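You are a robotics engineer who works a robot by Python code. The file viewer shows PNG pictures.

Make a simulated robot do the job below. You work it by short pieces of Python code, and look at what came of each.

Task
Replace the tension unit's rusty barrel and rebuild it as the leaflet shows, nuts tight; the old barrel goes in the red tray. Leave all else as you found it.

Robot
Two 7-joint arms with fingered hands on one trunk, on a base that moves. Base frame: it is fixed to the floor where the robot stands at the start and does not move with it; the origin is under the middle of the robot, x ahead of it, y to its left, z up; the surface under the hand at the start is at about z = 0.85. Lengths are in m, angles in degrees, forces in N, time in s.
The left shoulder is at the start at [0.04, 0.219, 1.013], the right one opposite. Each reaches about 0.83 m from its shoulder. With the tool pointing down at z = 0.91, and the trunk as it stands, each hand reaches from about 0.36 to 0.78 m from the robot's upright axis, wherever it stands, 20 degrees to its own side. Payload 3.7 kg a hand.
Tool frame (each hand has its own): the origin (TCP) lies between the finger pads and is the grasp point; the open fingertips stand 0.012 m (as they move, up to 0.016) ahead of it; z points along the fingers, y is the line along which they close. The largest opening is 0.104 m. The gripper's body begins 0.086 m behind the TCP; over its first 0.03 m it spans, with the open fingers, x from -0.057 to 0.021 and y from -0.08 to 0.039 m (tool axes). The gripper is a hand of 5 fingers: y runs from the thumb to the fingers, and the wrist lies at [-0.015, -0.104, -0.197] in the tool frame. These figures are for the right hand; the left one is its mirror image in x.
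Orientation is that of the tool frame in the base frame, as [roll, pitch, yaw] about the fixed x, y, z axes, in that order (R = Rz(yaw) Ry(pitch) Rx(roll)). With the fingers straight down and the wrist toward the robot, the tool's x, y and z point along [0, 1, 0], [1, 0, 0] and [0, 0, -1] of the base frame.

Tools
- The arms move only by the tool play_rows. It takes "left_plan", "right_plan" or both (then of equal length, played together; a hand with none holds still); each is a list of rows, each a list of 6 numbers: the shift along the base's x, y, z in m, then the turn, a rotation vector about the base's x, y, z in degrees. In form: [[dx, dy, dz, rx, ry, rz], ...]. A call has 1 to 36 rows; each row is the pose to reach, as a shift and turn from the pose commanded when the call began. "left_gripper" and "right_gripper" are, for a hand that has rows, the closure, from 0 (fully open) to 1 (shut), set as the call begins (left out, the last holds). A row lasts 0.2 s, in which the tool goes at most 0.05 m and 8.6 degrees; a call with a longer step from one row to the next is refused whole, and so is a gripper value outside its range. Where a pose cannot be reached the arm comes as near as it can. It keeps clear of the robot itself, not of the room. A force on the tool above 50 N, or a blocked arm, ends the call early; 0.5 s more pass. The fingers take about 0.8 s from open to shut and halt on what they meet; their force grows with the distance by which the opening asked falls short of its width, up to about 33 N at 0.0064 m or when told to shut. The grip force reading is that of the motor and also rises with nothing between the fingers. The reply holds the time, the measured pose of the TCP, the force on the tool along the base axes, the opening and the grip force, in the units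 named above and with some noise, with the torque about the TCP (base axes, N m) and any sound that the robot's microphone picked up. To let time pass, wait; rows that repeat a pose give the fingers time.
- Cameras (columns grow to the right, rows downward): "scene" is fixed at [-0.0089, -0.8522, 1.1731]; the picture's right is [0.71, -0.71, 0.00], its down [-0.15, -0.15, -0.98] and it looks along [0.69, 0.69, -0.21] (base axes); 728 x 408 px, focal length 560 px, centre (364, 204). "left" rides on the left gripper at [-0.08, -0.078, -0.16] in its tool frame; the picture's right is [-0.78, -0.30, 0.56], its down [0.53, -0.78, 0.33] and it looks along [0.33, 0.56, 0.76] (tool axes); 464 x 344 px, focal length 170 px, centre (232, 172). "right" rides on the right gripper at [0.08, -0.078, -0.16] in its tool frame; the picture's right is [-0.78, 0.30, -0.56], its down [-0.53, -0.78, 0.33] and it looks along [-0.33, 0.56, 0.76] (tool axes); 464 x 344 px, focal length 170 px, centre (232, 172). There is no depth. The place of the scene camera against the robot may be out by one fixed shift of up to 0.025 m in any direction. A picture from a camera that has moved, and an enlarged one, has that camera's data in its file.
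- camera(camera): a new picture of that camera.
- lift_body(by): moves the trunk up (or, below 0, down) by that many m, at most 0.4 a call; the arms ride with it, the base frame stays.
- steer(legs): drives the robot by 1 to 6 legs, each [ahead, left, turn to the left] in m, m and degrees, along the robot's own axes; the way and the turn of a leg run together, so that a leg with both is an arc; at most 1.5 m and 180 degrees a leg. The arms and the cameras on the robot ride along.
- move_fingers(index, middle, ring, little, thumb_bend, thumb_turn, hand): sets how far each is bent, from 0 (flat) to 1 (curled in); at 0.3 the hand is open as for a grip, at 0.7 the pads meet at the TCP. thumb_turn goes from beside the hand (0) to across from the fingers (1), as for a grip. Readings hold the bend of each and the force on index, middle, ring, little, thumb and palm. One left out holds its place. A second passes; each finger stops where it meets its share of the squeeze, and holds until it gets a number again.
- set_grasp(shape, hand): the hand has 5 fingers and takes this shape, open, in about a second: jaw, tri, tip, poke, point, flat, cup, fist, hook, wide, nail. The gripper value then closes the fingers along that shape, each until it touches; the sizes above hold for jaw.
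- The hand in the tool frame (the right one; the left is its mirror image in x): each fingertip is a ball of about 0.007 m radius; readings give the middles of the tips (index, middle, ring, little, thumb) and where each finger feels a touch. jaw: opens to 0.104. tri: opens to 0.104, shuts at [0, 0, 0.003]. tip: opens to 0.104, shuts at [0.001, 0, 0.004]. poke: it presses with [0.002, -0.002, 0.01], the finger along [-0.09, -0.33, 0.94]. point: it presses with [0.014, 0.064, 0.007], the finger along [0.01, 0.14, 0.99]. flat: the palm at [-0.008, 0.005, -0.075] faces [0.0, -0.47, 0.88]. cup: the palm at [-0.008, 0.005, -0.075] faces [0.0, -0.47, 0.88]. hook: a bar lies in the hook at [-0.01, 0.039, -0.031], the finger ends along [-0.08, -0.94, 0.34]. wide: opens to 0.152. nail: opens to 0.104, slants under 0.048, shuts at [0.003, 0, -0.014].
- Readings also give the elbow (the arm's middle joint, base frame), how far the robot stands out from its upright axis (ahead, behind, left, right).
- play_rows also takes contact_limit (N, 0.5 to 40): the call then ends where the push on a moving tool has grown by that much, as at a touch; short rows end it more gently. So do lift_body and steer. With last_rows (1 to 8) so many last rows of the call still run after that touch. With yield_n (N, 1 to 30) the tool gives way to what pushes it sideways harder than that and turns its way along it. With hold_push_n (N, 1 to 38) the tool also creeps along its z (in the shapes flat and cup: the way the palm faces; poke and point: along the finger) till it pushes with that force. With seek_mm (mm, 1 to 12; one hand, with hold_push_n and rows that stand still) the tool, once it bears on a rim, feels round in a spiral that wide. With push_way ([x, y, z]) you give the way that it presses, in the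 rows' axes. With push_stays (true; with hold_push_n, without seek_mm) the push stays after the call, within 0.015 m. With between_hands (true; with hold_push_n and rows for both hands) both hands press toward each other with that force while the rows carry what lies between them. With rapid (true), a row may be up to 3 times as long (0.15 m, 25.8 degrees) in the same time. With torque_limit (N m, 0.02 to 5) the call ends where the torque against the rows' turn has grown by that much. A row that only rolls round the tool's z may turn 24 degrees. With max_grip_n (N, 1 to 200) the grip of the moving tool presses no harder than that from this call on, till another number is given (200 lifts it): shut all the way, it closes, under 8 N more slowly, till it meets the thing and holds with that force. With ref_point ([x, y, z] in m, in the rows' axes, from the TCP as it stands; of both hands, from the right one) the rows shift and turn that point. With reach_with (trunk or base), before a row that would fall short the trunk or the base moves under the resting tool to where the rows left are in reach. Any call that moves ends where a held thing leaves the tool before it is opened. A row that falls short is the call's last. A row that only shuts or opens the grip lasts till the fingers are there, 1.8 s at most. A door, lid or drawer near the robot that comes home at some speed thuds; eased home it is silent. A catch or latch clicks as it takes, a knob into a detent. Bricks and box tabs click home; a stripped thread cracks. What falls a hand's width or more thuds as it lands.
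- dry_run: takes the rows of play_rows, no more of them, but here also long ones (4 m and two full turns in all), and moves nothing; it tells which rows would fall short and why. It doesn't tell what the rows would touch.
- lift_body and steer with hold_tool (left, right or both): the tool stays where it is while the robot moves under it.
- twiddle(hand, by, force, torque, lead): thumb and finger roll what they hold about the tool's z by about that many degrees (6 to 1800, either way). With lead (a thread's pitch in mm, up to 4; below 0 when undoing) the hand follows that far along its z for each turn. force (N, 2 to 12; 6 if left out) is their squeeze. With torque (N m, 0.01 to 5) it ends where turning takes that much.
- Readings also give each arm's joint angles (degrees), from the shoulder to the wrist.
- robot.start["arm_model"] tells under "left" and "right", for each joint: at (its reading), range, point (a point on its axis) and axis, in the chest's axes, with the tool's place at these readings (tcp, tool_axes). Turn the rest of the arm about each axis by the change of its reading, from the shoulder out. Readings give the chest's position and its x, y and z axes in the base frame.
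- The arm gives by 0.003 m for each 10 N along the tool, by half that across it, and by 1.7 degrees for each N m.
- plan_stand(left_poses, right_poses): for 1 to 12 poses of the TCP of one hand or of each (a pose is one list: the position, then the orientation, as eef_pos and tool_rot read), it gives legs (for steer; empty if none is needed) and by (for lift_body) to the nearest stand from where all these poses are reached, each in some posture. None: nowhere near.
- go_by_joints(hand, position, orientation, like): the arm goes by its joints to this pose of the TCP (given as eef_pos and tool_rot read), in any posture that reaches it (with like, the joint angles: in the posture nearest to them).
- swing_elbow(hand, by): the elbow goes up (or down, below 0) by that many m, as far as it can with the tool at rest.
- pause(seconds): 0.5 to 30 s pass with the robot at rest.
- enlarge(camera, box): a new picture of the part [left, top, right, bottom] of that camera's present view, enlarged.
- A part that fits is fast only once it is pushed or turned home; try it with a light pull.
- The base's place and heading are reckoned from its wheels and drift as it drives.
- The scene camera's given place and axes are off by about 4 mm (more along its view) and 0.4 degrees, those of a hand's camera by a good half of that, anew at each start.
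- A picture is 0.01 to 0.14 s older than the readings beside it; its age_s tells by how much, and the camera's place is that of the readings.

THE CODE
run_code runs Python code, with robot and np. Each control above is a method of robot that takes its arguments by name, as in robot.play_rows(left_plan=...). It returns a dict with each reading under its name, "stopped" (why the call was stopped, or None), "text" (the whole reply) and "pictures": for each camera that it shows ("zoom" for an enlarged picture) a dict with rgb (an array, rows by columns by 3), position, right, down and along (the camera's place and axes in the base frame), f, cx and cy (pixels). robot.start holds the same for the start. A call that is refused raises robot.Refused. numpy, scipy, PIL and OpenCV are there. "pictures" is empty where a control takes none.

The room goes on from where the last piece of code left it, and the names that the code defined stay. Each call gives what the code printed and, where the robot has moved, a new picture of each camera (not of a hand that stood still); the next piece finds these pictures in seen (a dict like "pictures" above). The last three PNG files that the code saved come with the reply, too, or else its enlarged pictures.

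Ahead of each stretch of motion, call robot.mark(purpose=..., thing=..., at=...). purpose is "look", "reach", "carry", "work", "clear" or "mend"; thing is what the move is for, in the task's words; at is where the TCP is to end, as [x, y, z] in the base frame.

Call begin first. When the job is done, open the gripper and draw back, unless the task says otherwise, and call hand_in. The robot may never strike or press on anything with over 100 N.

Request:
begin()

```text
The code runs in /workdir/runs/start0.
time: 0.0
left_eef_pos: [0.555, -0.0286, 1.0337]
left_tool_rot: [180.0, -0.1, 90.0]
left_force: [0.3, -0.1, -0.5]
left_wrist_torque: [0.0, -0.02, 0.0]
left_opening: 0.1033
left_finger_force: 0.0
left_shape: jaw
left_bend: [0.3, 0.3, 0.3, 0.3, 0.3, 0.97]
left_finger forces: [0.1, 0.0, 0.0, 0.1, 0.1, 0.0]
left_fingertips: [[-0.0056, 0.0583, 0.0033], [0.0111, 0.0585, 0.0039], [0.0284, 0.0592, -0.0002], [0.043, 0.0572, -0.0184], [-0.0001, -0.059, 0.0016]]
left_joint angles: [111.6, 7.2, -79.5, 71.6, -107.2, 93.0, -117.4]
left_elbow: [0.3346, 0.2386, 1.134]
right_eef_pos: [0.3385, -0.372, 1.0337]
right_tool_rot: [179.9, -0.1, 90.1]
right_force: [0.2, -0.2, 0.1]
right_wrist_torque: [-0.03, -0.01, -0.02]
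right_opening: 0.1036
right_finger_force: 0.1
right_shape: jaw
right_bend: [0.3, 0.3, 0.3, 0.3, 0.3, 0.97]
right_finger forces: [0.0, 0.1, 0.0, 0.0, 0.0, 0.1]
right_fingertips: [[0.0053, 0.0581, 0.0038], [-0.0112, 0.0585, 0.0033], [-0.0272, 0.0593, 0.0004], [-0.0429, 0.0564, -0.0191], [-0.0008, -0.0589, 0.0013]]
right_joint angles: [32.1, 122.4, -3.7, 120.8, 114.8, -66.8, 26.0]
right_elbow: [-0.0341, -0.4882, 1.1717]
trunk travel left (down, up): [-0.25, 0.221]
robot x, y, heading: [-0.0008, 0.0012, -0.2]
stands out: [0.63, 0.419, 0.307, 0.567]
chest position: [0.0003, -0.0025, 1.0126]
chest axes: [[1.0, 0.0, -0.0006], [0.0, 1.0, 0.0018], [0.0006, -0.0018, 1.0]]
at 0 s; pictures: scene, right, left
```

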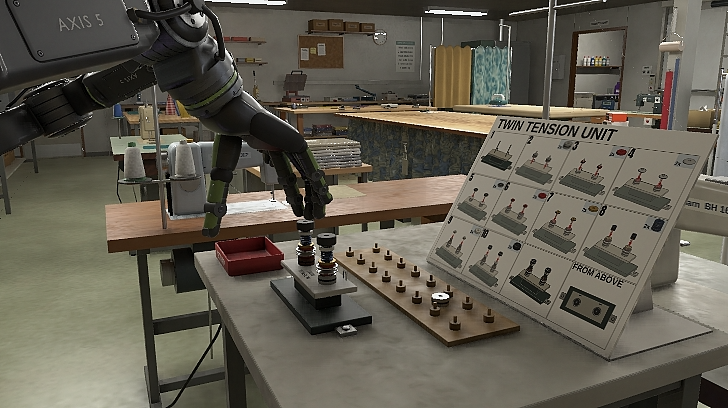

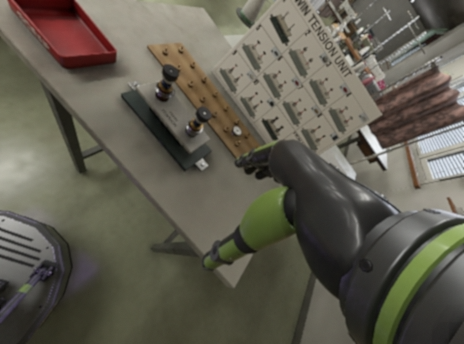

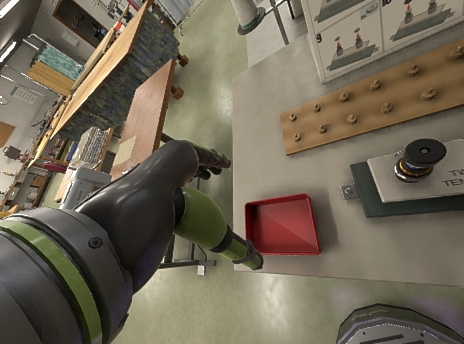

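```python
from PIL import Image
def sv(r,name):
    Image.fromarray(r['pictures']['zoom']['rgb']).save(name)
r=robot.enlarge(camera='scene',box=[420,110,728,370]); sv(r,'a.png'); print(r['pictures']['zoom']['rgb'].shape)
r=robot.enlarge(camera='scene',box=[260,210,400,345]); sv(r,'b.png')
r=robot.enlarge(camera='scene',box=[330,235,530,350]); sv(r,'c.png')
print(robot.start.keys())
print(robot.start['arm_model'])
```

```text
(408, 728, 3)
dict_keys(['stopped', 'text', 'time', 'left_eef_pos', 'left_tool_rot', 'left_force', 'left_wrist_torque', 'left_opening', 'left_finger_force', 'left_shape', 'left_bend', 'left_finger forces', 'left_fingertips', 'left_joint angles', 'left_elbow', 'right_eef_pos', 'right_tool_rot', 'right_force', 'right_wrist_torque', 'right_opening', 'right_finger_force', 'right_shape', 'right_bend', 'right_finger forces', 'right_fingertips', 'right_joint angles', 'right_elbow', 'trunk travel left (down, up)', 'robot x, y, heading', 'stands out', 'chest position', 'chest axes', 'pictures', 'arm_model'])
{'left': {'at': [111.58, 7.18, -79.46, 71.59, -107.2, 93.01, -117.43], 'range': [[-66.0, 170.0], [-23.0, 147.0], [-147.0, 147.0], [2.0, 144.0], [-164.0, 164.0], [-115.0, 115.0], [-172.0, 172.0]], 'point': [[0.0394, 0.1525, 0.0003], [0.0394, 0.221, 0.0002], [0.1271, 0.233, 0.035], [0.3329, 0.2413, 0.1204], [0.3815, 0.1669, 0.1561], [0.4483, -0.0094, 0.2201], [0.4815, -0.0095, 0.1762]], 'axis': [[0.0, -1.0, 0.0018], [-0.3684, 0.0017, 0.9297], [-0.9224, -0.1256, -0.3653], [0.3835, -0.1832, -0.9052], [-0.3356, 0.8855, -0.3214], [0.7085, 0.4621, 0.5334], [-0.6023, 0.0021, 0.7982]], 'slides': [False, False, False, False, False, False, False], 'tcp': [0.5529, -0.0249, 0.0229], 'tool_axes': [[-0.0001, 1.0, -0.0027], [1.0, 0.0001, 0.0006], [0.0006, -0.0027, -1.0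]]}, 'right': {'at': [32.08, 122.4, -3.67, 120.83, 114.83, -66.83, 26.01], 'range': [[-66.0, 170.0], [-23.0, 147.0], [-147.0, 147.0], [2.0, 144.0], [-164.0, 164.0], [-115.0, 115.0], [-172.0, 172.0]], 'point': [[0.0394, -0.1487, 0.0009], [0.0394, -0.2173, 0.001], [0.0122, -0.2975, 0.0444], [-0.0335, -0.4855, 0.1552], [0.0545, -0.4625, 0.1851], [0.233, -0.3821, 0.2215], [0.2662, -0.3823, 0.1776]], 'axis': [[0.0, -1.0, 0.0018], [-0.847, -0.001, -0.5316], [-0.2849, -0.8435, 0.4554], [-0.3936, 0.5362, 0.7467], [0.8965, 0.4036, 0.1828], [0.3499, -0.898, 0.2669], [0.6027, -0.0024, -0.798]], 'slides': [False, False, False, False, False, False, False], 'tcp': [0.3377, -0.3677, 0.0243], 'tool_axes': [[0.0001, 1.0, -0.0029], [1.0, -0.0001, 0.0011], [0.0011, -0.0029, -1.0]]}}
at 0 s; pictures: a.png, b.png, c.png
```

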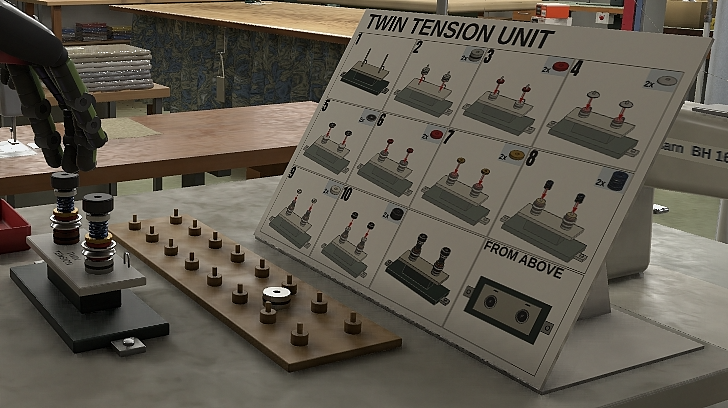

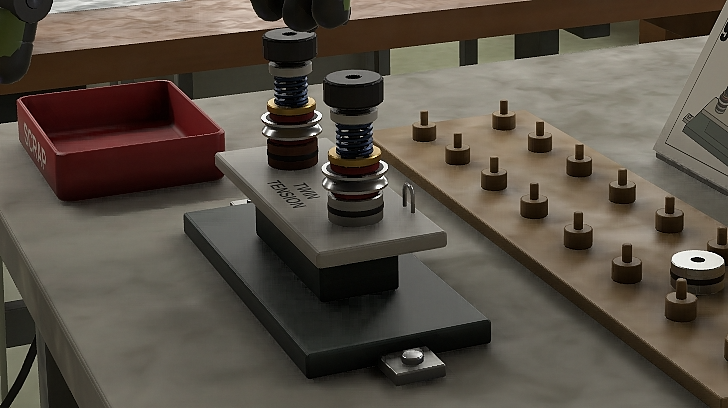

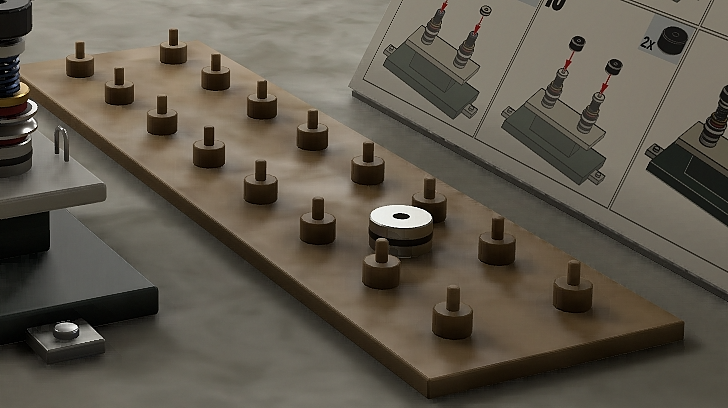

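```python
r=robot.enlarge(camera='scene',box=[470,125,600,200]); sv(r,'a.png')
r=robot.enlarge(camera='scene',box=[580,135,710,210]); sv(r,'b.png')
r=robot.enlarge(camera='scene',box=[260,215,382,290]); sv(r,'c.png')
```

```text
at 0 s; pictures: a.png, b.png, c.png
```

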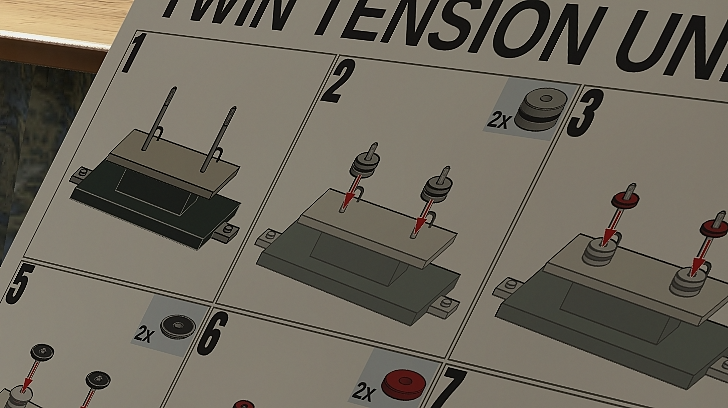

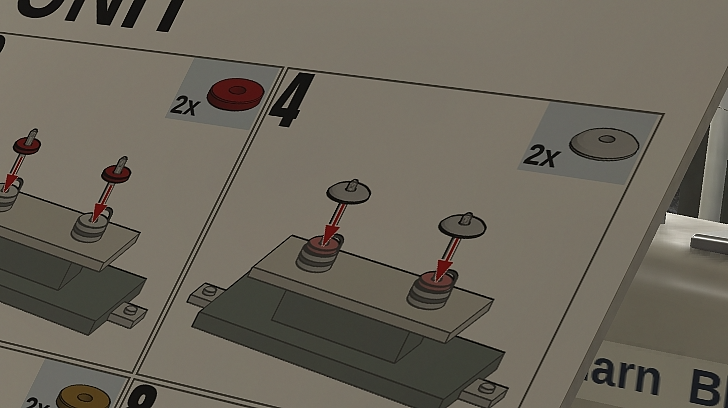

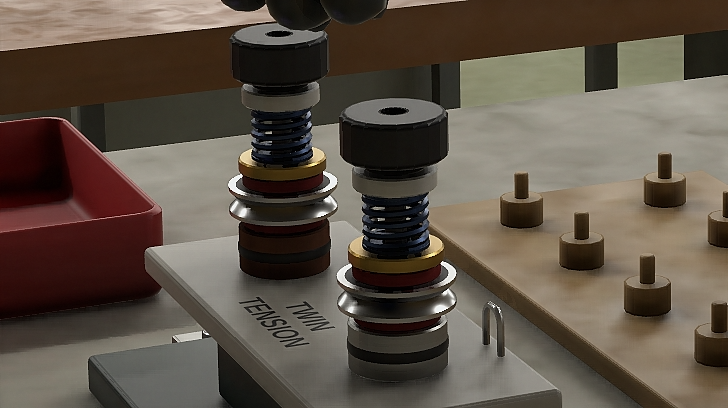

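```python
r=robot.enlarge(camera='scene',box=[450,175,580,250]); sv(r,'a.png')
r=robot.enlarge(camera='scene',box=[560,190,690,285]); sv(r,'b.png')
r=robot.enlarge(camera='scene',box=[430,220,580,310]); sv(r,'c.png')
```

```text
at 0 s; pictures: a.png, b.png, c.png
```

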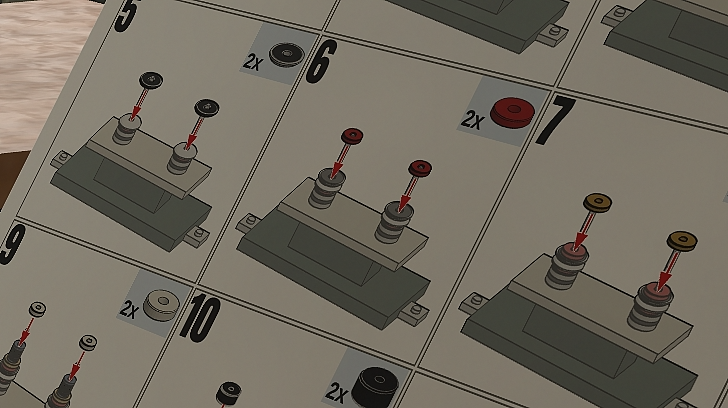

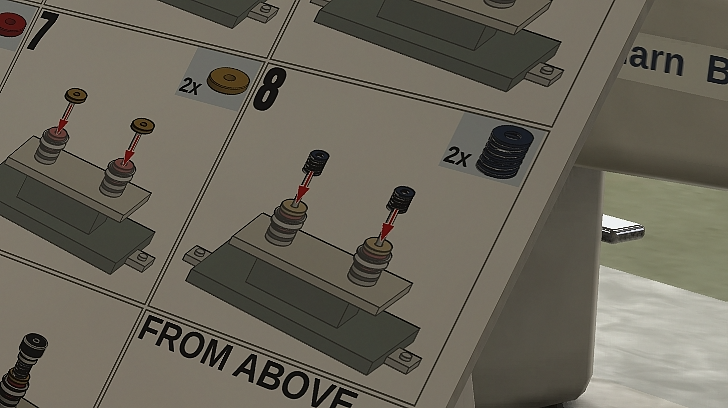

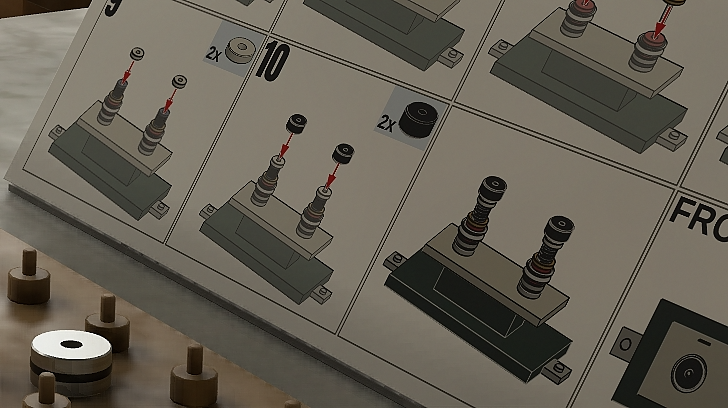

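```python
import pickle
P={}
def z(cam,box,name):
    r=robot.enlarge(camera=cam,box=box); p=r['pictures']['zoom']; P[name]=p
    Image.fromarray(p['rgb']).save(name+'.png'); return p
for k,v in robot.start['pictures'].items():
    print(k,{a:(np.round(b,4).tolist() if a!='rgb' else b.shape) for a,b in v.items()})
p=z('scene',[285,215,345,290],'a'); print({a:(np.round(b,4).tolist() if a!='rgb' else b.shape) for a,b in p.items()})
p=z('left',[344,110,464,230],'b');print({a:(np.round(b,4).tolist() if a!='rgb' else b.shape) for a,b in p.items()})
p=z('right',[120,35,270,180],'c');print({a:(np.round(b,4).tolist() if a!='rgb' else b.shape) for a,b in p.items()})
```

```text
scene {'position': [-0.0089, -0.8522, 1.1731], 'right': [0.7059, -0.7083, 0.0], 'down': [-0.1484, -0.1479, -0.9778], 'along': [0.6926, 0.6903, -0.2095], 'f': 560.5, 'cx': 364.0, 'cy': 204.0, 'age_s': 0.077, 'rgb': (408, 728, 3)}
right {'position': [0.263, -0.2915, 1.1938], 'right': [0.2955, -0.7761, 0.5571], 'down': [-0.7775, -0.5342, -0.3318], 'along': [0.5552, -0.3351, -0.7612], 'f': 170.5, 'cx': 232.0, 'cy': 172.0, 'age_s': 0.017, 'rgb': (344, 464, 3)}
left {'position': [0.4764, -0.1102, 1.1931], 'right': [-0.2948, -0.7759, -0.5577], 'down': [-0.7773, 0.5343, -0.3323], 'along': [0.5558, 0.3356, -0.7606], 'f': 170.5, 'cx': 232.0, 'cy': 172.0, 'age_s': 0.048, 'rgb': (344, 464, 3)}
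{'position': [-0.0089, -0.8522, 1.1731], 'right': [0.7059, -0.7083, 0.0], 'down': [-0.1484, -0.1479, -0.9778], 'along': [0.6926, 0.6903, -0.2095], 'f': 3049.0, 'cx': 630.6, 'cy': -59.8, 'age_s': 0.077, 'rgb': (408, 728, 3)}
{'position': [0.4764, -0.1102, 1.1931], 'right': [-0.2948, -0.7759, -0.5577], 'down': [-0.7773, 0.5343, -0.3323], 'along': [0.5558, 0.3356, -0.7606], 'f': 488.8, 'cx': -201.1, 'cy': 177.7, 'age_s': 0.048, 'rgb': (344, 464, 3)}
{'position': [0.263, -0.2915, 1.1938], 'right': [0.2955, -0.7761, 0.5571], 'down': [-0.7775, -0.5342, -0.3318], 'along': [0.5552, -0.3351, -0.7612], 'f': 404.5, 'cx': 319.8, 'cy': 325.0, 'age_s': 0.017, 'rgb': (344, 464, 3)}
at 0 s; pictures: a.png, b.png, c.png
```

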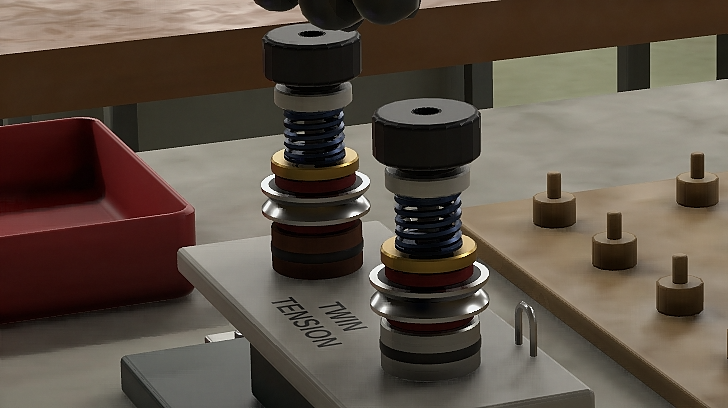

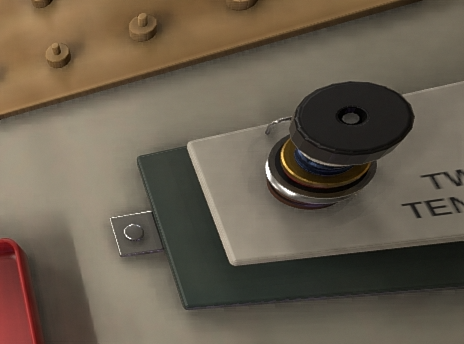

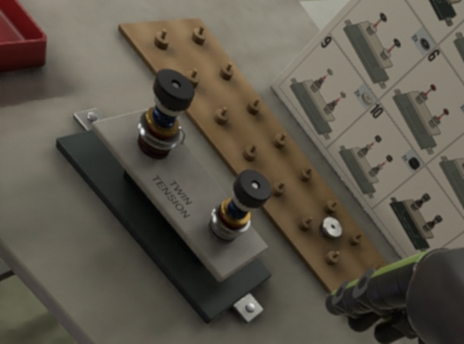

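```python
def ray(p,u,v):
    d=np.array(p['along'])+np.array(p['right'])*(u-p['cx'])/p['f']+np.array(p['down'])*(v-p['cy'])/p['f']
    return np.array(p['position'],float),d/np.linalg.norm(d)
def tri(*obs):
    A=np.zeros((3,3));b=np.zeros(3);R=[]
    for p,u,v in obs:
        o,d=ray(p,u,v);M=np.eye(3)-np.outer(d,d);A+=M;b+=M@o;R.append((o,M))
    x=np.linalg.solve(A,b)
    return x,[float(np.linalg.norm(M@(x-o))) for o,M in R]
def proj(p,X):
    d=np.array(X)-np.array(p['position']);w=d@np.array(p['along'])
    return np.array([p['cx']+p['f']*(d@np.array(p['right']))/w,p['cy']+p['f']*(d@np.array(p['down']))/w])
def onz(p,u,v,zz):
    o,d=ray(p,u,v);return o+d*(zz-o[2])/d[2]
np.set_printoptions(precision=4,suppress=True)
print(tri((P['b'],351,117),(P['c'],175,84)))
print(tri((P['a'],311,34),(P['b'],351,117),(P['c'],175,84)))
print(tri((P['a'],311,34),(P['b'],351,117)))
print(tri((P['a'],426,111),(P['c'],254,184)))
print('clamp',tri((P['b'],133,232),(P['c'],91,116)))
print('peg',tri((P['b'],57,46),(P['c'],163,32)))
print('plate corner',tri((P['b'],232,263),(P['c'],95,125)))
p=z('left',[270,50,464,190],'d')
p=z('right',[130,35,210,115],'e')
p=z('right',[185,85,265,175],'f')
```

```text
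(array([ 0.531 , -0.2132,  0.968 ]), [0.001932390913626181, 0.001932390913626383])
(array([ 0.5234, -0.2098,  0.9716]), [0.010728893839937843, 0.005288206576881318, 0.007338559784921931])
(array([ 0.5226, -0.2051,  0.971 ]), [0.0074147276274190215, 0.00741472762741892])
(array([ 0.4835, -0.2958,  0.9757]), [0.0072219636449073685, 0.007221963644907282])
clamp (array([ 0.5535, -0.1499,  0.8593]), [0.0017759307843583211, 0.0017759307843583322])
peg (array([ 0.6391, -0.1654,  0.9247]), [0.007333418548832187, 0.007333418548832228])
plate corner (array([ 0.5144, -0.1712,  0.8967]), [0.003294887178237829, 0.003294887178237851])
at 0 s; pictures: d.png, e.png, f.png
```

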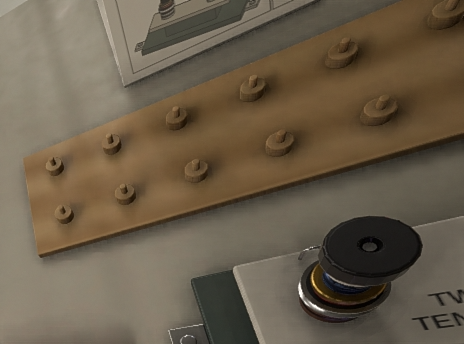

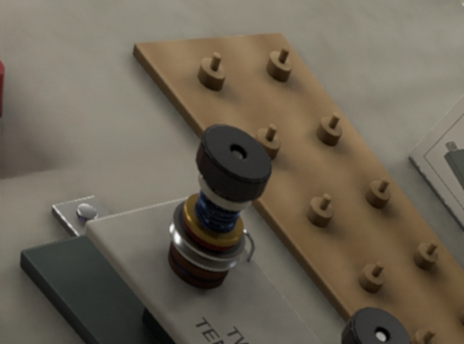

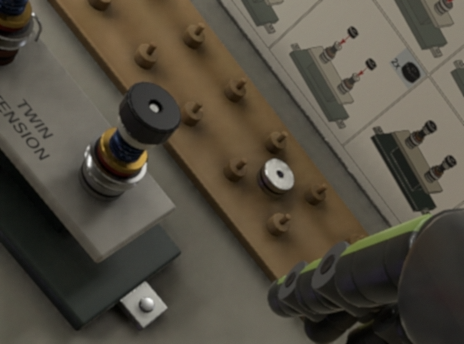

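```python
import time, cv2
t=time.time()
p=z('scene',[335,235,456,303],'s1')
p=z('scene',[400,278,521,346],'s2')
p=z('left',[275,85,375,160],'l1')
print(time.time()-t)
```

```text
2.496708393096924
at 0 s; pictures: s1.png, s2.png, l1.png
```

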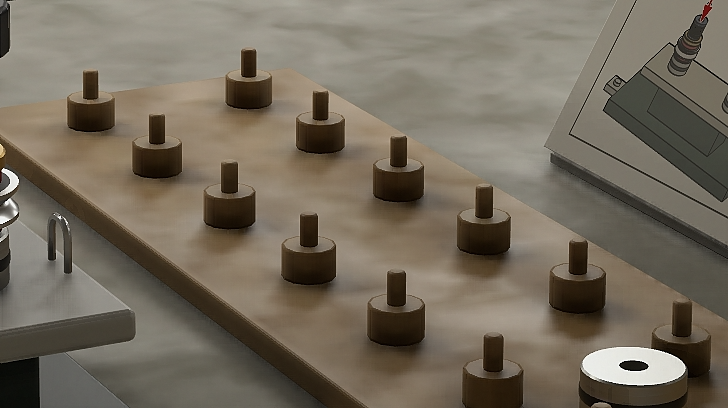

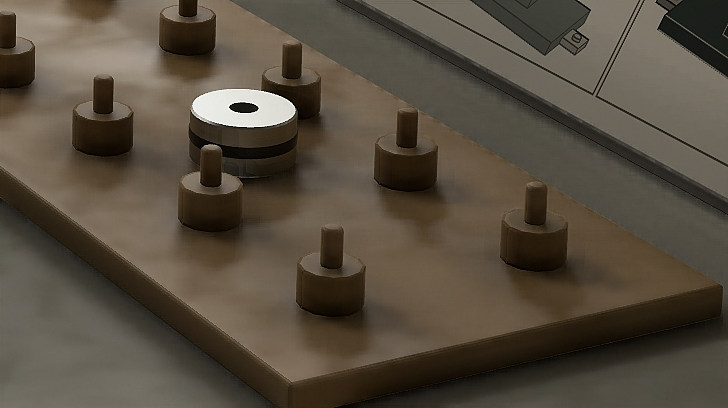

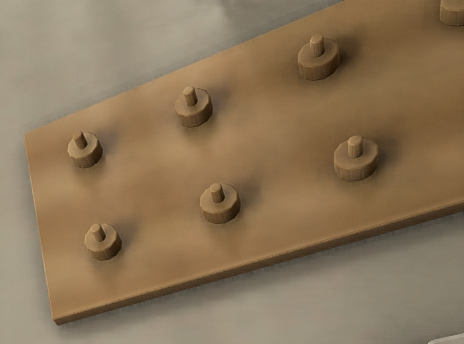

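```python
p=z('left',[364,55,464,130],'l2')
p=z('left',[370,128,464,198],'l3')
p=z('left',[330,150,430,225],'l4')
```

```text
at 0 s; pictures: l2.png, l3.png, l4.png
```

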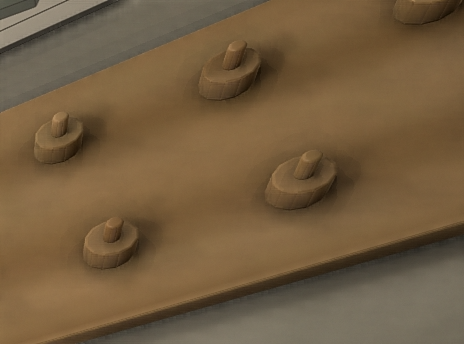

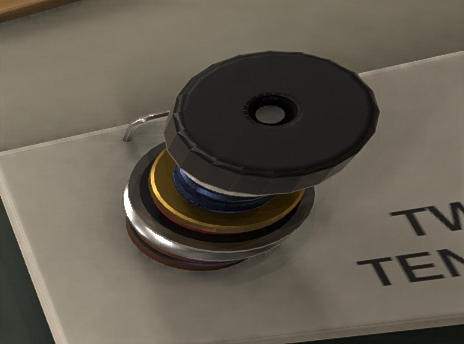

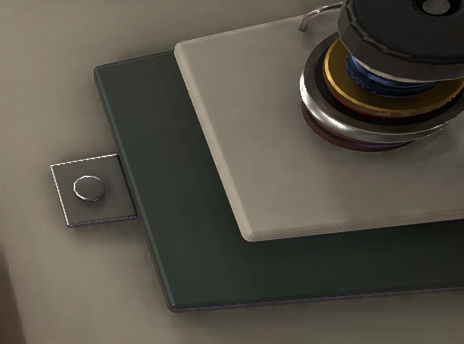

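```python
p=z('right',[140,38,220,98],'r1')
p=z('right',[180,85,260,145],'r2')
p=z('right',[150,115,230,175],'r3')
```

```text
at 0 s; pictures: r1.png, r2.png, r3.png
```

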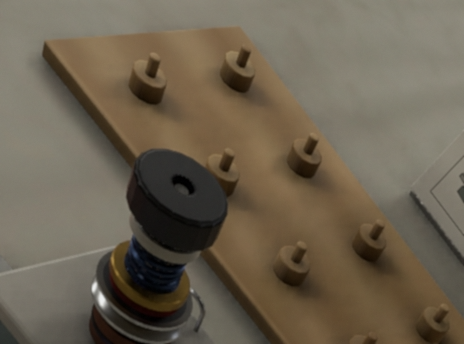

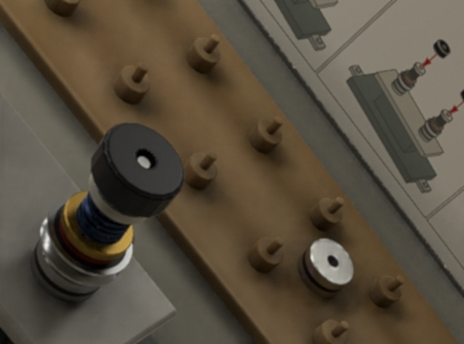

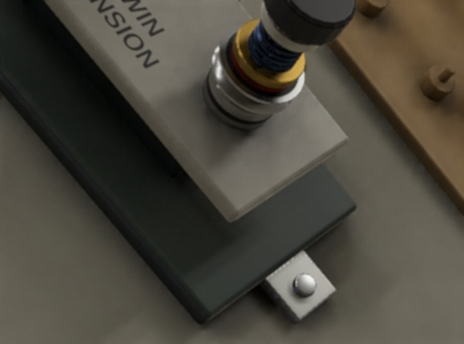

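```python
p=z('scene',[255,215,376,283],'s3')
p=z('scene',[262,272,383,340],'s4')
p=z('scene',[195,222,316,290],'s5')
```

```text
at 0 s; pictures: s3.png, s4.png, s5.png
```

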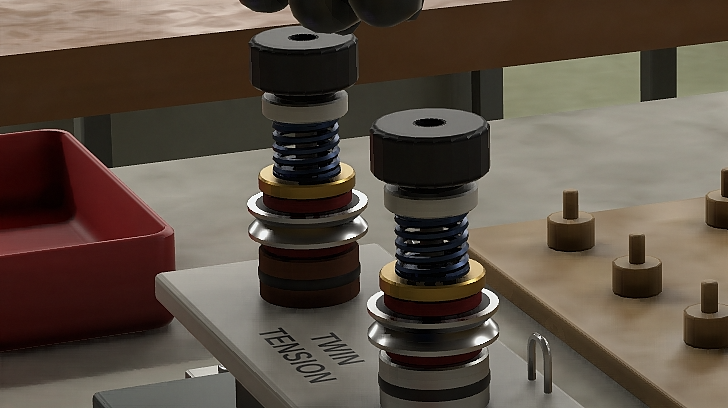

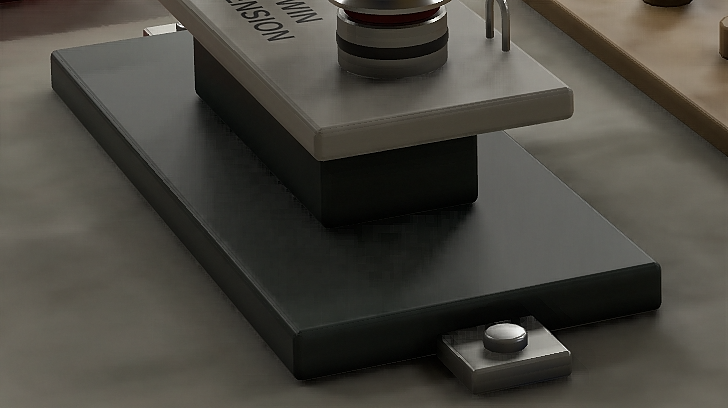

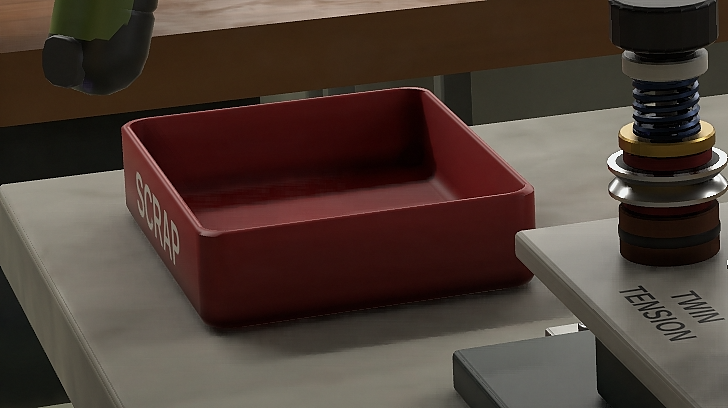

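```python
from scipy.optimize import least_squares
from scipy.spatial.transform import Rotation as Rot
OBS=[]
def add(n,**k):
    for a,b in k.items(): OBS.append((n,a,b))
add('s1',F0=(90.5,72),F1=(156.5,116),F2=(229.5,161),F3=(309.5,214.5),F4=(396.5,272.5),F5=(493.5,335),B0=(249,49.5),B1=(320.5,92.5),B2=(398.5,137.5),B3=(484.5,186),B4=(578.5,241.5),B5=(682,302),NB=(633,366))
add('s2',F5=(103.5,77),F6=(211,148),F7=(332,227.5),B5=(292,43),B6=(407.5,111.5),B7=(536,185),NB=(243,107))
add('l1',F0=(95.5,228),F1=(216,187.5),F2=(355,140.5),B0=(78,135),B1=(189,90.5),B2=(317,39),C1=(54,319),C2=(24,135))
add('l2',F3=(114,222),F4=(312,156),B3=(60,117),B4=(237,46))
add('r1',F0=(154.5,57),F1=(229,152.5),F2=(302,245),B0=(246,50),B1=(314,137),B2=(380,223),B3=(444,308),N1=(183,186),C1=(45,42),C2=(241,27))
add('r2',F3=(143,71),F4=(212,156),F5=(278,243),F6=(344,325),B3=(215,38),B4=(278,121),B5=(340,201),B6=(400,279),NB=(333,261),N2=(146,160))
add('l3',N1=(272,109)); add('s3',N1=(303.5,37),N2=(430,122),PL=(155,276))
add('s4',K2=(506,330),PR=(319,130),PB=(572,89),GR=(297,331)); add('r3',K2=(305,284),PR=(231,218),PB=(347,139),GR=(203,318))
add('l4',K1=(89,187),PL=(245,240)); add('e',K1=(87,210),PL=(86,224))
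free=['NB','N1','N2','C1','C2','K1','K2','PL','PR','PB','GR']
camof=lambda n:{'s':'s','l':'l','r':'r','e':'r'}[n[0]]
def corr(p,c):
    R=Rot.from_rotvec(c[3:6]).as_matrix();q=dict(p)
    q['position']=np.array(p['position'])+c[:3]
    for k in('right','down','along'):q[k]=R@np.array(p[k])
    return q
def pts(x):
    g=x[18:24];u=np.array([np.sin(g[3]),-np.cos(g[3]),0]);v=np.array([np.cos(g[3]),np.sin(g[3]),0])
    D={}
    for i in range(8):
        D['F%d'%i]=g[:3]+u*g[4]*i;D['B%d'%i]=g[:3]+u*g[4]*i+v*g[5]
    for i,n in enumerate(free):D[n]=x[24+3*i:27+3*i]
    return D
def res(x):
    C={'s':x[0:6],'l':x[6:12],'r':x[12:18]};D=pts(x);r=[]
    for n,a,b in OBS:
        r+=list((proj(corr(P[n],C[camof(n)]),D[a])-b)/(1.0 if a[0] in'FBN' else 2.5))
    r+=list(x[0:3]/0.015)+list(x[3:6]/np.radians(.4))
    for o in(6,12): r+=list(x[o:o+3]/0.002)+list(x[o+3:o+6]/np.radians(.3))
    return np.array(r)
x0=np.r_[np.zeros(18),[0.68,-0.1,0.88,-0.3,0.045,0.05],np.tile([0.55,-0.25,0.9],len(free))]
s=least_squares(res,x0,x_scale=0.01);x=s.x;D=pts(x)
print(s.cost,len(s.fun));print(x[:18].reshape(3,6));print(x[18:24],np.degrees(x[21]))
for k,v in D.items():print(k,v)
cov=np.linalg.inv(s.jac.T@s.jac);print(np.sqrt(np.diag(cov))[:30])
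print([(o[0],o[1],np.round(s.fun[2*i:2*i+2],1).tolist()) for i,o in enumerate(OBS) if np.abs(s.fun[2*i:2*i+2]).max()>1.5])
CS=x[:6].copy()
```

```text
25.629426294179687 154
[[ 0.0079 -0.0177  0.0075 -0.002   0.0056 -0.0024]
 [-0.0001 -0.0007  0.0008 -0.0029 -0.0074 -0.0017]
 [-0.      0.001  -0.0009 -0.0003 -0.001   0.0029]]
[ 0.6992 -0.137   0.8752 -0.3544  0.0501  0.0553] -20.304626418310644
F0 [ 0.6992 -0.137   0.8752]
B0 [ 0.7511 -0.1562  0.8752]
F1 [ 0.6818 -0.1839  0.8752]
B1 [ 0.7337 -0.2031  0.8752]
F2 [ 0.6645 -0.2309  0.8752]
B2 [ 0.7164 -0.2501  0.8752]
F3 [ 0.6471 -0.2778  0.8752]
B3 [ 0.699  -0.297   0.8752]
F4 [ 0.6297 -0.3248  0.8752]
B4 [ 0.6816 -0.344   0.8752]
F5 [ 0.6124 -0.3717  0.8752]
B5 [ 0.6643 -0.3909  0.8752]
F6 [ 0.595  -0.4187  0.8752]
B6 [ 0.6469 -0.4379  0.8752]
F7 [ 0.5776 -0.4656  0.8752]
B7 [ 0.6295 -0.4848  0.8752]
NB [ 0.63   -0.4016  0.8707]
N1 [ 0.5315 -0.2137  0.9691]
N2 [ 0.5002 -0.2981  0.969 ]
C1 [ 0.6816 -0.0995  0.8571]
C2 [ 0.791  -0.1389  0.8559]
K1 [ 0.5547 -0.1509  0.8604]
K2 [ 0.4773 -0.3608  0.8585]
PL [ 0.514  -0.1699  0.8984]
PR [ 0.4586 -0.3191  0.8992]
PB [ 0.5182 -0.3405  0.8989]
GR [ 0.4396 -0.3328  0.8613]
[0.0048 0.0069 0.0022 0.0013 0.0018 0.0034 0.0018 0.0017 0.0015 0.0028
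 0.0033 0.0034 0.0017 0.0017 0.0015 0.002  0.0021 0.0032 0.0039 0.002
 0.0034 0.0035 0.0005 0.0006 0.0033 0.0026 0.0035 0.0022 0.0016 0.0026]
[('s1', 'F2', [-0.1, 1.6]), ('r2', 'F3', [0.0, -3.5])]
at 0 s; pictures: none, as the robot has not moved
```

```python
def zavg(cam,box,n=4):
    ims=[]
    for i in range(n):
        p=robot.enlarge(camera=cam,box=box)['pictures']['zoom'];ims.append(p['rgb'].astype(float))
    p=dict(p);p['rgb']=np.mean(ims,0).astype(np.uint8);return p
def crop(p,u0,v0,u1,v1,k,gamma=1.0):
    q=dict(p);im=p['rgb'][v0:v1,u0:u1]
    im=cv2.resize(im,None,fx=k,fy=k,interpolation=cv2.INTER_CUBIC)
    if gamma!=1: im=(255*(im/255.)**gamma).astype(np.uint8)
    q['rgb']=im;q['f']=p['f']*k;q['cx']=(p['cx']-u0)*k;q['cy']=(p['cy']-v0)*k;return q
def ruler(q,xy,z0,z1,r=0.018,col=(0,255,0)):
    im=q['rgb'].copy();rt=np.array(q['right']);rt=rt/np.linalg.norm(rt)
    for zz in np.arange(z0,z1+1e-6,0.001):
        mm=int(round(zz*1000))
        for sg in(-1,1):
            a=proj(q,np.r_[xy,zz]+sg*rt*r);b=proj(q,np.r_[xy,zz]+sg*rt*(r+(0.003 if mm%5==0 else 0.001)))
            cv2.line(im,tuple(int(t) for t in a),tuple(int(t) for t in b),col,1)
            if mm%5==0 and sg==1: cv2.putText(im,str(mm),(int(b[0])+3,int(b[1])+4),0,0.45,col,1)
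    return im
p=corr(zavg('scene',[255,220,376,288]),CS);P['st0']=p
q=crop(p,205,0,415,290,3.5,0.7)
Image.fromarray(ruler(q,D['N1'][:2],0.898,0.97)).save('a.png')
q=crop(p,330,70,540,408,3,0.7)
Image.fromarray(ruler(q,D['N2'][:2],0.898,0.97)).save('b.png')
```

```text
at 0 s; pictures: a.png, b.png
```

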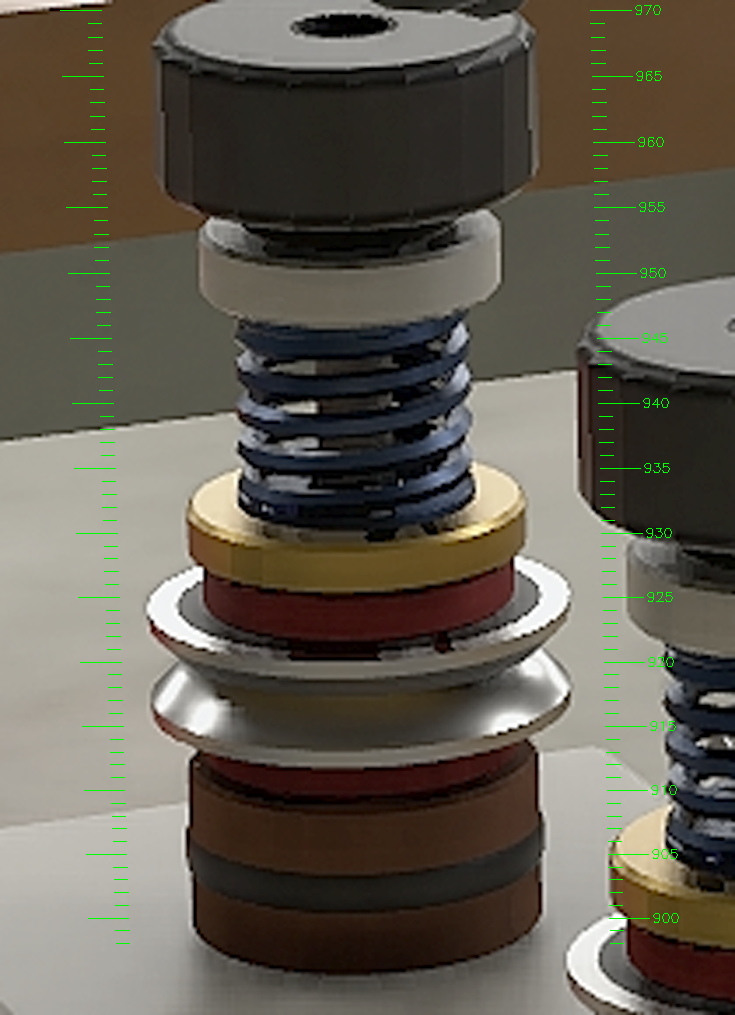

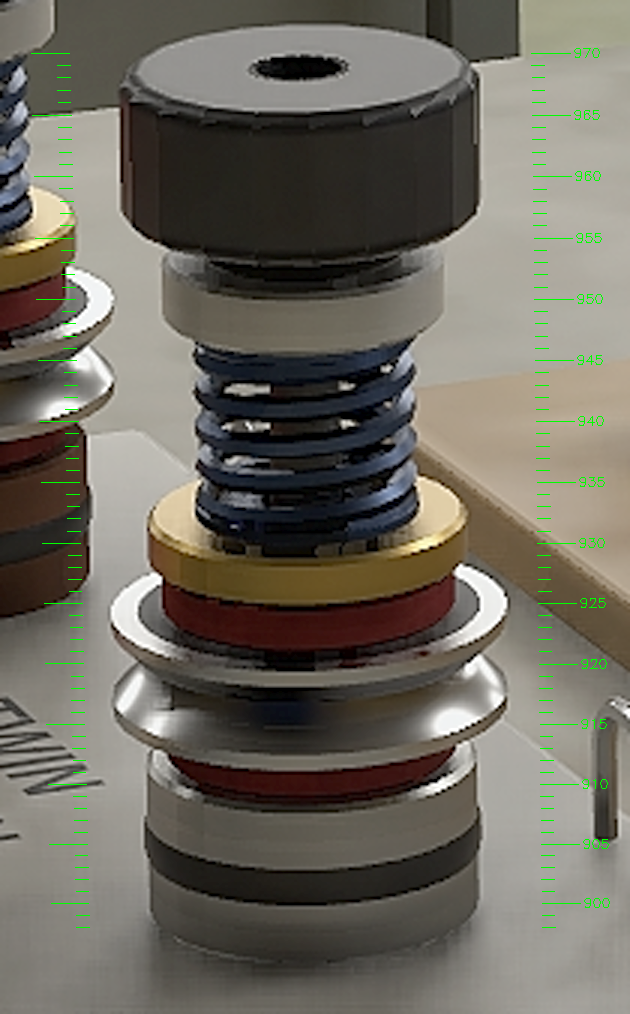

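```python
CL=x[6:12].copy();CR=x[12:18].copy()
s5=corr(P['s5'],CS);s3=corr(P['s3'],CS)
L0=corr(robot.start['pictures']['left'],CL)
print('tray',tri((s5,207,233),(L0,320,253)),tri((s5,535,186),(L0,309,193)),tri((s5,421,88),(L0,245,202)))
for uv in [(207,233),(535,186),(421,88),(122,126)]:print(onz(s5,*uv,0.876))
print('table z', tri((s5,0,186),(L0,234,270)))
U=np.array([np.sin(x[21]),-np.cos(x[21]),0]);V=np.array([np.cos(x[21]),np.sin(x[21]),0])
for uv in [(532,377),(548,391)]:
    g=onz(s3,*uv,0.899)-D['N2'];print('guide',g@U,g@V)
g=onz(corr(P['l3'],CL),127,140,0.899)-D['N1'];print('guide1',g@U,g@V)
g0=(onz(s3,532,377,0.899)+onz(s3,548,391,0.899))/2
for zz in(0.909,0.911,0.913):print(zz,proj(s3,np.r_[g0[:2],zz]))
cur=np.array(robot.start['right_eef_pos'])
for yaw in(-70,-20,0,35):
    rows=[list(np.array(t)-cur)+[0,0,yaw] for t in [(0.5315,-0.2137,0.99),(0.5315,-0.2137,0.905),(0.5315,-0.2137,0.99),(0.699,-0.137,0.9),(0.699,-0.137,0.87),(0.63,-0.40,0.9),(0.63,-0.40,0.865),(0.578,-0.465,0.87)]]
    print(yaw,robot.dry_run(right_plan=rows)['text'])
```

```text
tray (array([ 0.4868, -0.0622,  0.8806]), [0.0009980324191401996, 0.0009980324191402462]) (array([ 0.5756, -0.0968,  0.8822]), [8.492513787119013e-06, 8.49251378710766e-06]) (array([0.6226, 0.0242, 0.8794]), [0.0015156619093598083, 0.001515661909359817])
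[ 0.4934 -0.0493  0.876 ]
[ 0.5875 -0.0808  0.876 ]
[0.6277 0.0342 0.876 ]
[0.5341 0.0659 0.876 ]
table z (array([0.5171, 0.1162, 0.8486]), [0.00019188828773461977, 0.00019188828773465894])
guide -0.008293712047624807 0.02848270405869957
guide 0.002420459776531721 0.0281444174078979
guide1 -0.004772176808603123 0.027261889100315715
0.909 [539.4474 344.6292]
0.911 [539.3656 336.7671]
0.913 [539.2837 328.8966]
-70 right hand would fall short: row 1, 2, 3, 4, 5, 6, 7 (row 1: joint 2, 6 at its end (1 is at the shoulder); short by 0.025 m and 7.0 degrees; another posture of the arm reaches the last pose; with reach_with the robot looks for a place from which the rows are in reach)
right fingertips at the last pose, as now bent (base frame): [[0.603, -0.516, 0.869], [0.588, -0.523, 0.868], [0.572, -0.528, 0.872], [0.557, -0.532, 0.891], [0.558, -0.408, 0.87]]
-20 right hand would fall short: row 4, 5, 6 (row 4: joint 1, 2 at its end (1 is at the shoulder); short by 0.127 m and 0.0 degrees; another posture of the arm reaches the last pose; with reach_with the robot looks for a place from which the rows are in reach)
right fingertips at the last pose, as now bent (base frame): [[0.634, -0.478, 0.869], [0.63, -0.494, 0.868], [0.624, -0.51, 0.872], [0.617, -0.523, 0.891], [0.522, -0.443, 0.87]]
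0 right hand would fall short: row 4, 5, 6 (row 4: joint 1, 2 at its end (1 is at the shoulder); short by 0.094 m and 0.0 degrees; another posture of the arm reaches the last pose; with reach_with the robot looks for a place from which the rows are in reach)
right fingertips at the last pose, as now bent (base frame): [[0.636, -0.457, 0.869], [0.637, -0.474, 0.868], [0.637, -0.491, 0.872], [0.635, -0.506, 0.891], [0.519, -0.463, 0.87]]
35 right hand would fall short: row 4, 5, 6 (row 4: joint 1, 2 at its end (1 is at the shoulder); short by 0.083 m and 0.0 degrees; another posture of the arm reaches the last pose; with reach_with the robot looks for a place from which the rows are in reach)
right fingertips at the last pose, as now bent (base frame): [[0.622, -0.425, 0.869], [0.633, -0.439, 0.868], [0.642, -0.453, 0.872], [0.649, -0.466, 0.891], [0.53, -0.497, 0.87]]
at 0 s; pictures: scene
```

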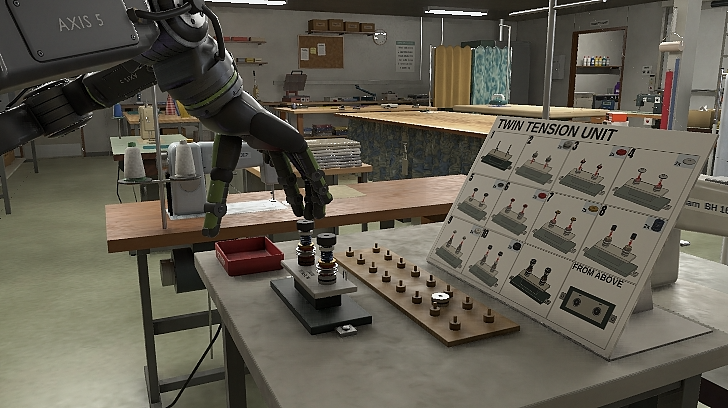

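```python
AM=robot.start['arm_model']
CH=np.array(robot.start['chest position']);CA=np.array(robot.start['chest axes']).T
def fk(q,hand='right',ch=None):
    m=AM[hand];R=np.eye(3);t=np.zeros(3);pts_=[]
    for i in range(7):
        p=np.array(m['point'][i]);a=np.array(m['axis'][i]);a=a/np.linalg.norm(a)
        pts_.append(R@p+t)
        Ri=Rot.from_rotvec(a*np.radians(q[i]-m['at'][i])).as_matrix()
        t=t+R@(p-Ri@p);R=R@Ri
    c=CH if ch is None else ch
    return c+CA@(R@np.array(m['tcp'])+t),CA@R@np.array(m['tool_axes']).T,[c+CA@p for p in pts_]
print(fk(AM['right']['at'])[:2])
def Rt(yaw): return Rot.from_euler('xyz',[180,0,90+yaw],degrees=True).as_matrix()
def ik(pos,R,q0,hand='right',w=0.0005,ch=None):
    rg=np.array(AM[hand]['range'])
    def f(q):
        p,Q,_=fk(q,hand,ch)
        return np.r_[(p-pos)*100,Rot.from_matrix(Q@R.T).as_rotvec()*30,(q-q0)*w]
    s=least_squares(f,np.clip(q0,rg[:,0]+1,rg[:,1]-1),bounds=(rg[:,0],rg[:,1]),max_nfev=80)
    return s.x,np.linalg.norm(s.fun[:6])
rng=np.random.default_rng(0);rg=np.array(AM['right']['range'])
for name,pos in [('post',(0.5315,-0.2137,0.98)),('F1',(0.68,-0.184,0.87))]:
  for yaw in (0,30):
    sol=[]
    for i in range(40):
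        q,e=ik(np.array(pos),Rt(yaw),rng.uniform(rg[:,0],rg[:,1]))
        if e<0.05: sol.append(q)
    sol.sort(key=lambda q:(np.sign(q[5]),q[0]))
    print(name,yaw)
    for q in sol: print('  ',np.round(q).astype(int),np.round(fk(q)[2][3],2),'margin',int(np.min(np.minimum(q-rg[:,0],rg[:,1]-q))))
```

```text
(array([ 0.338 , -0.3702,  1.036 ]), array([[ 0.0001,  1.    ,  0.0005],
       [ 1.    , -0.0001, -0.0011],
       [-0.0011,  0.0005, -1.    ]]))
post 0
   [-66 131  89 101  79 -81  53] [ 0.24 -0.45  1.1 ] margin 0
   [-57 132  76 101  84 -74  54] [ 0.23 -0.44  1.13] margin 9
   [-36 141  45 101  99 -55  53] [ 0.2  -0.41  1.21] margin 6
   [-29 147  34 101 107 -46  50] [ 0.19 -0.38  1.24] margin 0
   [  73   31  -31  101   46 -115   35] [ 0.31 -0.37  0.95] margin 0
   [  73   31  -31  101   46 -115   35] [ 0.31 -0.37  0.95] margin 0
   [  77   35  -37  101   52 -111   39] [ 0.3  -0.39  0.97] margin 3
   [  86   42  -52  101   62 -102   45] [ 0.29 -0.42  1.01] margin 13
   [104  48 -78 101  74 -88  51] [ 0.26 -0.44  1.07] margin 27
   [106  49 -80 101  75 -86  51] [ 0.25 -0.44  1.08] margin 28
   [ -40  138   52  101  -85   60 -126] [ 0.21 -0.42  1.19] margin 9
   [ -29  147   34  101  -73   46 -130] [ 0.19 -0.38  1.24] margin 0
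   [ -29  147   34  101  -73   46 -130] [ 0.19 -0.38  1.24] margin 0
   [  74   32  -32  101 -132  114 -144] [ 0.31 -0.38  0.95] margin 0
   [  93   45  -62  101 -113   96 -132] [ 0.27 -0.43  1.03] margin 18
   [ 126   48 -108  101  -94   72 -126] [ 0.23 -0.44  1.14] margin 38
post 30
   [-33 141  36  94 130 -43   0] [ 0.19 -0.41  1.22] margin 6
   [-28 147  25  94 144 -37  -9] [ 0.18 -0.39  1.24] margin 0
   [  68   25  -15   94   53 -115    2] [ 0.32 -0.35  0.92] margin 0
   [  68   25  -15   94   53 -115    2] [ 0.32 -0.35  0.92] margin 0
   [  71   32  -24   94   62 -108    7] [ 0.3  -0.38  0.94] margin 7
   [  72   33  -26   94   63 -107    8] [ 0.3  -0.39  0.95] margin 8
   [  73   36  -29   94   66 -104    9] [ 0.3  -0.4   0.95] margin 10
   [ 134   48 -122   94  112  -55   10] [ 0.21 -0.45  1.16] margin 25
   [ -42  134   51   94  -64   51 -172] [ 0.2  -0.44  1.18] margin 0
   [ -42  134   51   94  -64   51 -172] [ 0.2  -0.44  1.18] margin 0
   [ -42  134   51   94  -64   51 -172] [ 0.2  -0.44  1.18] margin 0
   [-28 147  25  94 -36  37 171] [ 0.18 -0.39  1.24] margin 0
   [-28 147  25  94 -36  37 171] [ 0.18 -0.39  1.24] margin 0
   [-28 147  25  94 -36  37 171] [ 0.18 -0.39  1.24] margin 0
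   [-28 147  25  94 -36  37 171] [ 0.18 -0.39  1.24] margin 0
   [-28 147  25  94 -36  37 171] [ 0.18 -0.39  1.24] margin 0
   [  77   40  -36   94 -109   99 -169] [ 0.29 -0.41  0.97] margin 2
   [ 119   52 -100   94  -80   66 -166] [ 0.23 -0.46  1.11] margin 5
   [ 128   50 -113   94  -73   59 -168] [ 0.21 -0.45  1.14] margin 3
   [ 128   50 -113   94  -73   59 -168] [ 0.21 -0.45  1.14] margin 3
   [ 131   50 -117   94  -71   57 -169] [ 0.21 -0.45  1.15] margin 3
   [ 134   48 -122   94  -68   55 -170] [ 0.21 -0.45  1.16] margin 1
   [145 -23 141  94  78  64  96] [ 0.22 -0.11  1.25] margin 0
   [145 -23 141  94  78  64  96] [ 0.22 -0.11  1.25] margin 0
   [145 -23 141  94  78  64  96] [ 0.22 -0.11  1.25] margin 0
   [145 -23 141  94  78  64  96] [ 0.22 -0.11  1.25] margin 0
   [145 -23 141  94  78  64  96] [ 0.22 -0.11  1.25] margin 0
F1 0
   [ 66   4 -10  64   8 -92   8] [ 0.34 -0.24  0.9 ] margin 23
   [ 70  14 -30  64  26 -88  19] [ 0.34 -0.29  0.92] margin 26
   [ 71  15 -33  64  29 -87  21] [ 0.34 -0.29  0.93] margin 27
   [ 71  16 -35  64  31 -87  22] [ 0.34 -0.3   0.93] margin 28
   [ 72 -22  37  64 -36 -85 -20] [ 0.33 -0.11  0.94] margin 0
   [ 73  19 -41  64  36 -85  25] [ 0.34 -0.31  0.94] margin 30
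   [ 74  20 -43  64  38 -84  26] [ 0.34 -0.31  0.94] margin 30
   [ 76  22 -49  64  43 -82  28] [ 0.33 -0.32  0.96] margin 33
   [ 90  28 -78  64  63 -70  37] [ 0.33 -0.35  1.02] margin 44
   [ 101   28 -101   64   78  -60   41] [ 0.32 -0.35  1.07] margin 46
   [ 109   26 -116   64   89  -52   43] [ 0.32 -0.34  1.1 ] margin 30
   [ 119  -23  141   64 -112  -39  -34] [ 0.31 -0.11  1.14] margin 0
   [ 121  -20  147   64 -119  -36  -31] [ 0.31 -0.12  1.15] margin 0
   [  69   12  -26   64 -157   89 -163] [ 0.34 -0.28  0.92] margin 6
   [ 73 -23  39  64 142  84 159] [ 0.33 -0.11  0.94] margin 0
   [ 73 -23  39  64 142  84 159] [ 0.33 -0.11  0.94] margin 0
   [  77   23  -52   64 -136   81 -151] [ 0.33 -0.33  0.96] margin 21
   [ 104   27 -107   64  -98   57 -138] [ 0.32 -0.35  1.08] margin 34
   [ 105   27 -108   64  -97   56 -138] [ 0.32 -0.35  1.08] margin 34
   [ 107   26 -112   64  -94   54 -138] [ 0.32 -0.34  1.09] margin 34
   [119 -23 141  64  68  39 146] [ 0.31 -0.11  1.14] margin 0
   [119 -23 141  64  68  39 146] [ 0.31 -0.11  1.14] margin 0
   [119 -23 141  64  68  39 146] [ 0.31 -0.11  1.14] margin 0
   [ 121   16 -146   64  -63   37 -143] [ 0.31 -0.3   1.16] margin 1
   [ 121   15 -147   64  -61   36 -143] [ 0.31 -0.29  1.16] margin 0
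   [121 -20 147  64  61  36 149] [ 0.31 -0.12  1.15] margin 0
F1 30
   [ 71  12 -18  54  38 -87 -18] [ 0.34 -0.28  0.93] margin 28
   [ 73  16 -28  54  47 -83 -14] [ 0.34 -0.3   0.94] margin 31
   [ 75 -13  36  54 -16 -92 -45] [ 0.34 -0.16  0.95] margin 9
   [ 87  28 -70  54  80 -67  -6] [ 0.33 -0.35  1.  ] margin 48
   [ 96  29 -91  54  96 -58  -5] [ 0.33 -0.36  1.04] margin 52
   [ 102   28 -106   54  109  -52   -7] [ 0.32 -0.35  1.07] margin 41
   [ 105   27 -112   54  114  -49   -8] [ 0.32 -0.35  1.08] margin 35
   [ 106   27 -115   54  117  -48   -9] [ 0.32 -0.35  1.09] margin 32
   [107 -20 118  55 -81 -66 -68] [ 0.33 -0.13  1.09] margin 2
   [ 75 -13  37  54 164  92 135] [ 0.34 -0.16  0.95] margin 0
   [  76   21  -41   54 -122   78  170] [ 0.34 -0.32  0.96] margin 2
   [ 93 -23  84  55 124  79 118] [ 0.34 -0.11  1.03] margin 0
   [ 112   24 -129   54  -48   43  166] [ 0.32 -0.33  1.11] margin 5
   [114 -16 135  55  84  58 112] [ 0.33 -0.15  1.12] margin 6
   [114 -16 136  55  82  57 112] [ 0.33 -0.15  1.13] margin 7
   [117 -12 147  55  72  52 113] [ 0.33 -0.17  1.14] margin 0
   [117 -12 147  55  72  52 113] [ 0.33 -0.17  1.14] margin 0
   [117 -12 147  55  72  52 113] [ 0.33 -0.17  1.14] margin 0
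   [117 -12 147  55  72  52 113] [ 0.33 -0.17  1.14] margin 0
   [117 -12 147  55  72  52 113] [ 0.33 -0.17  1.14] margin 0
at 0 s; pictures: none, as the robot has not moved
```

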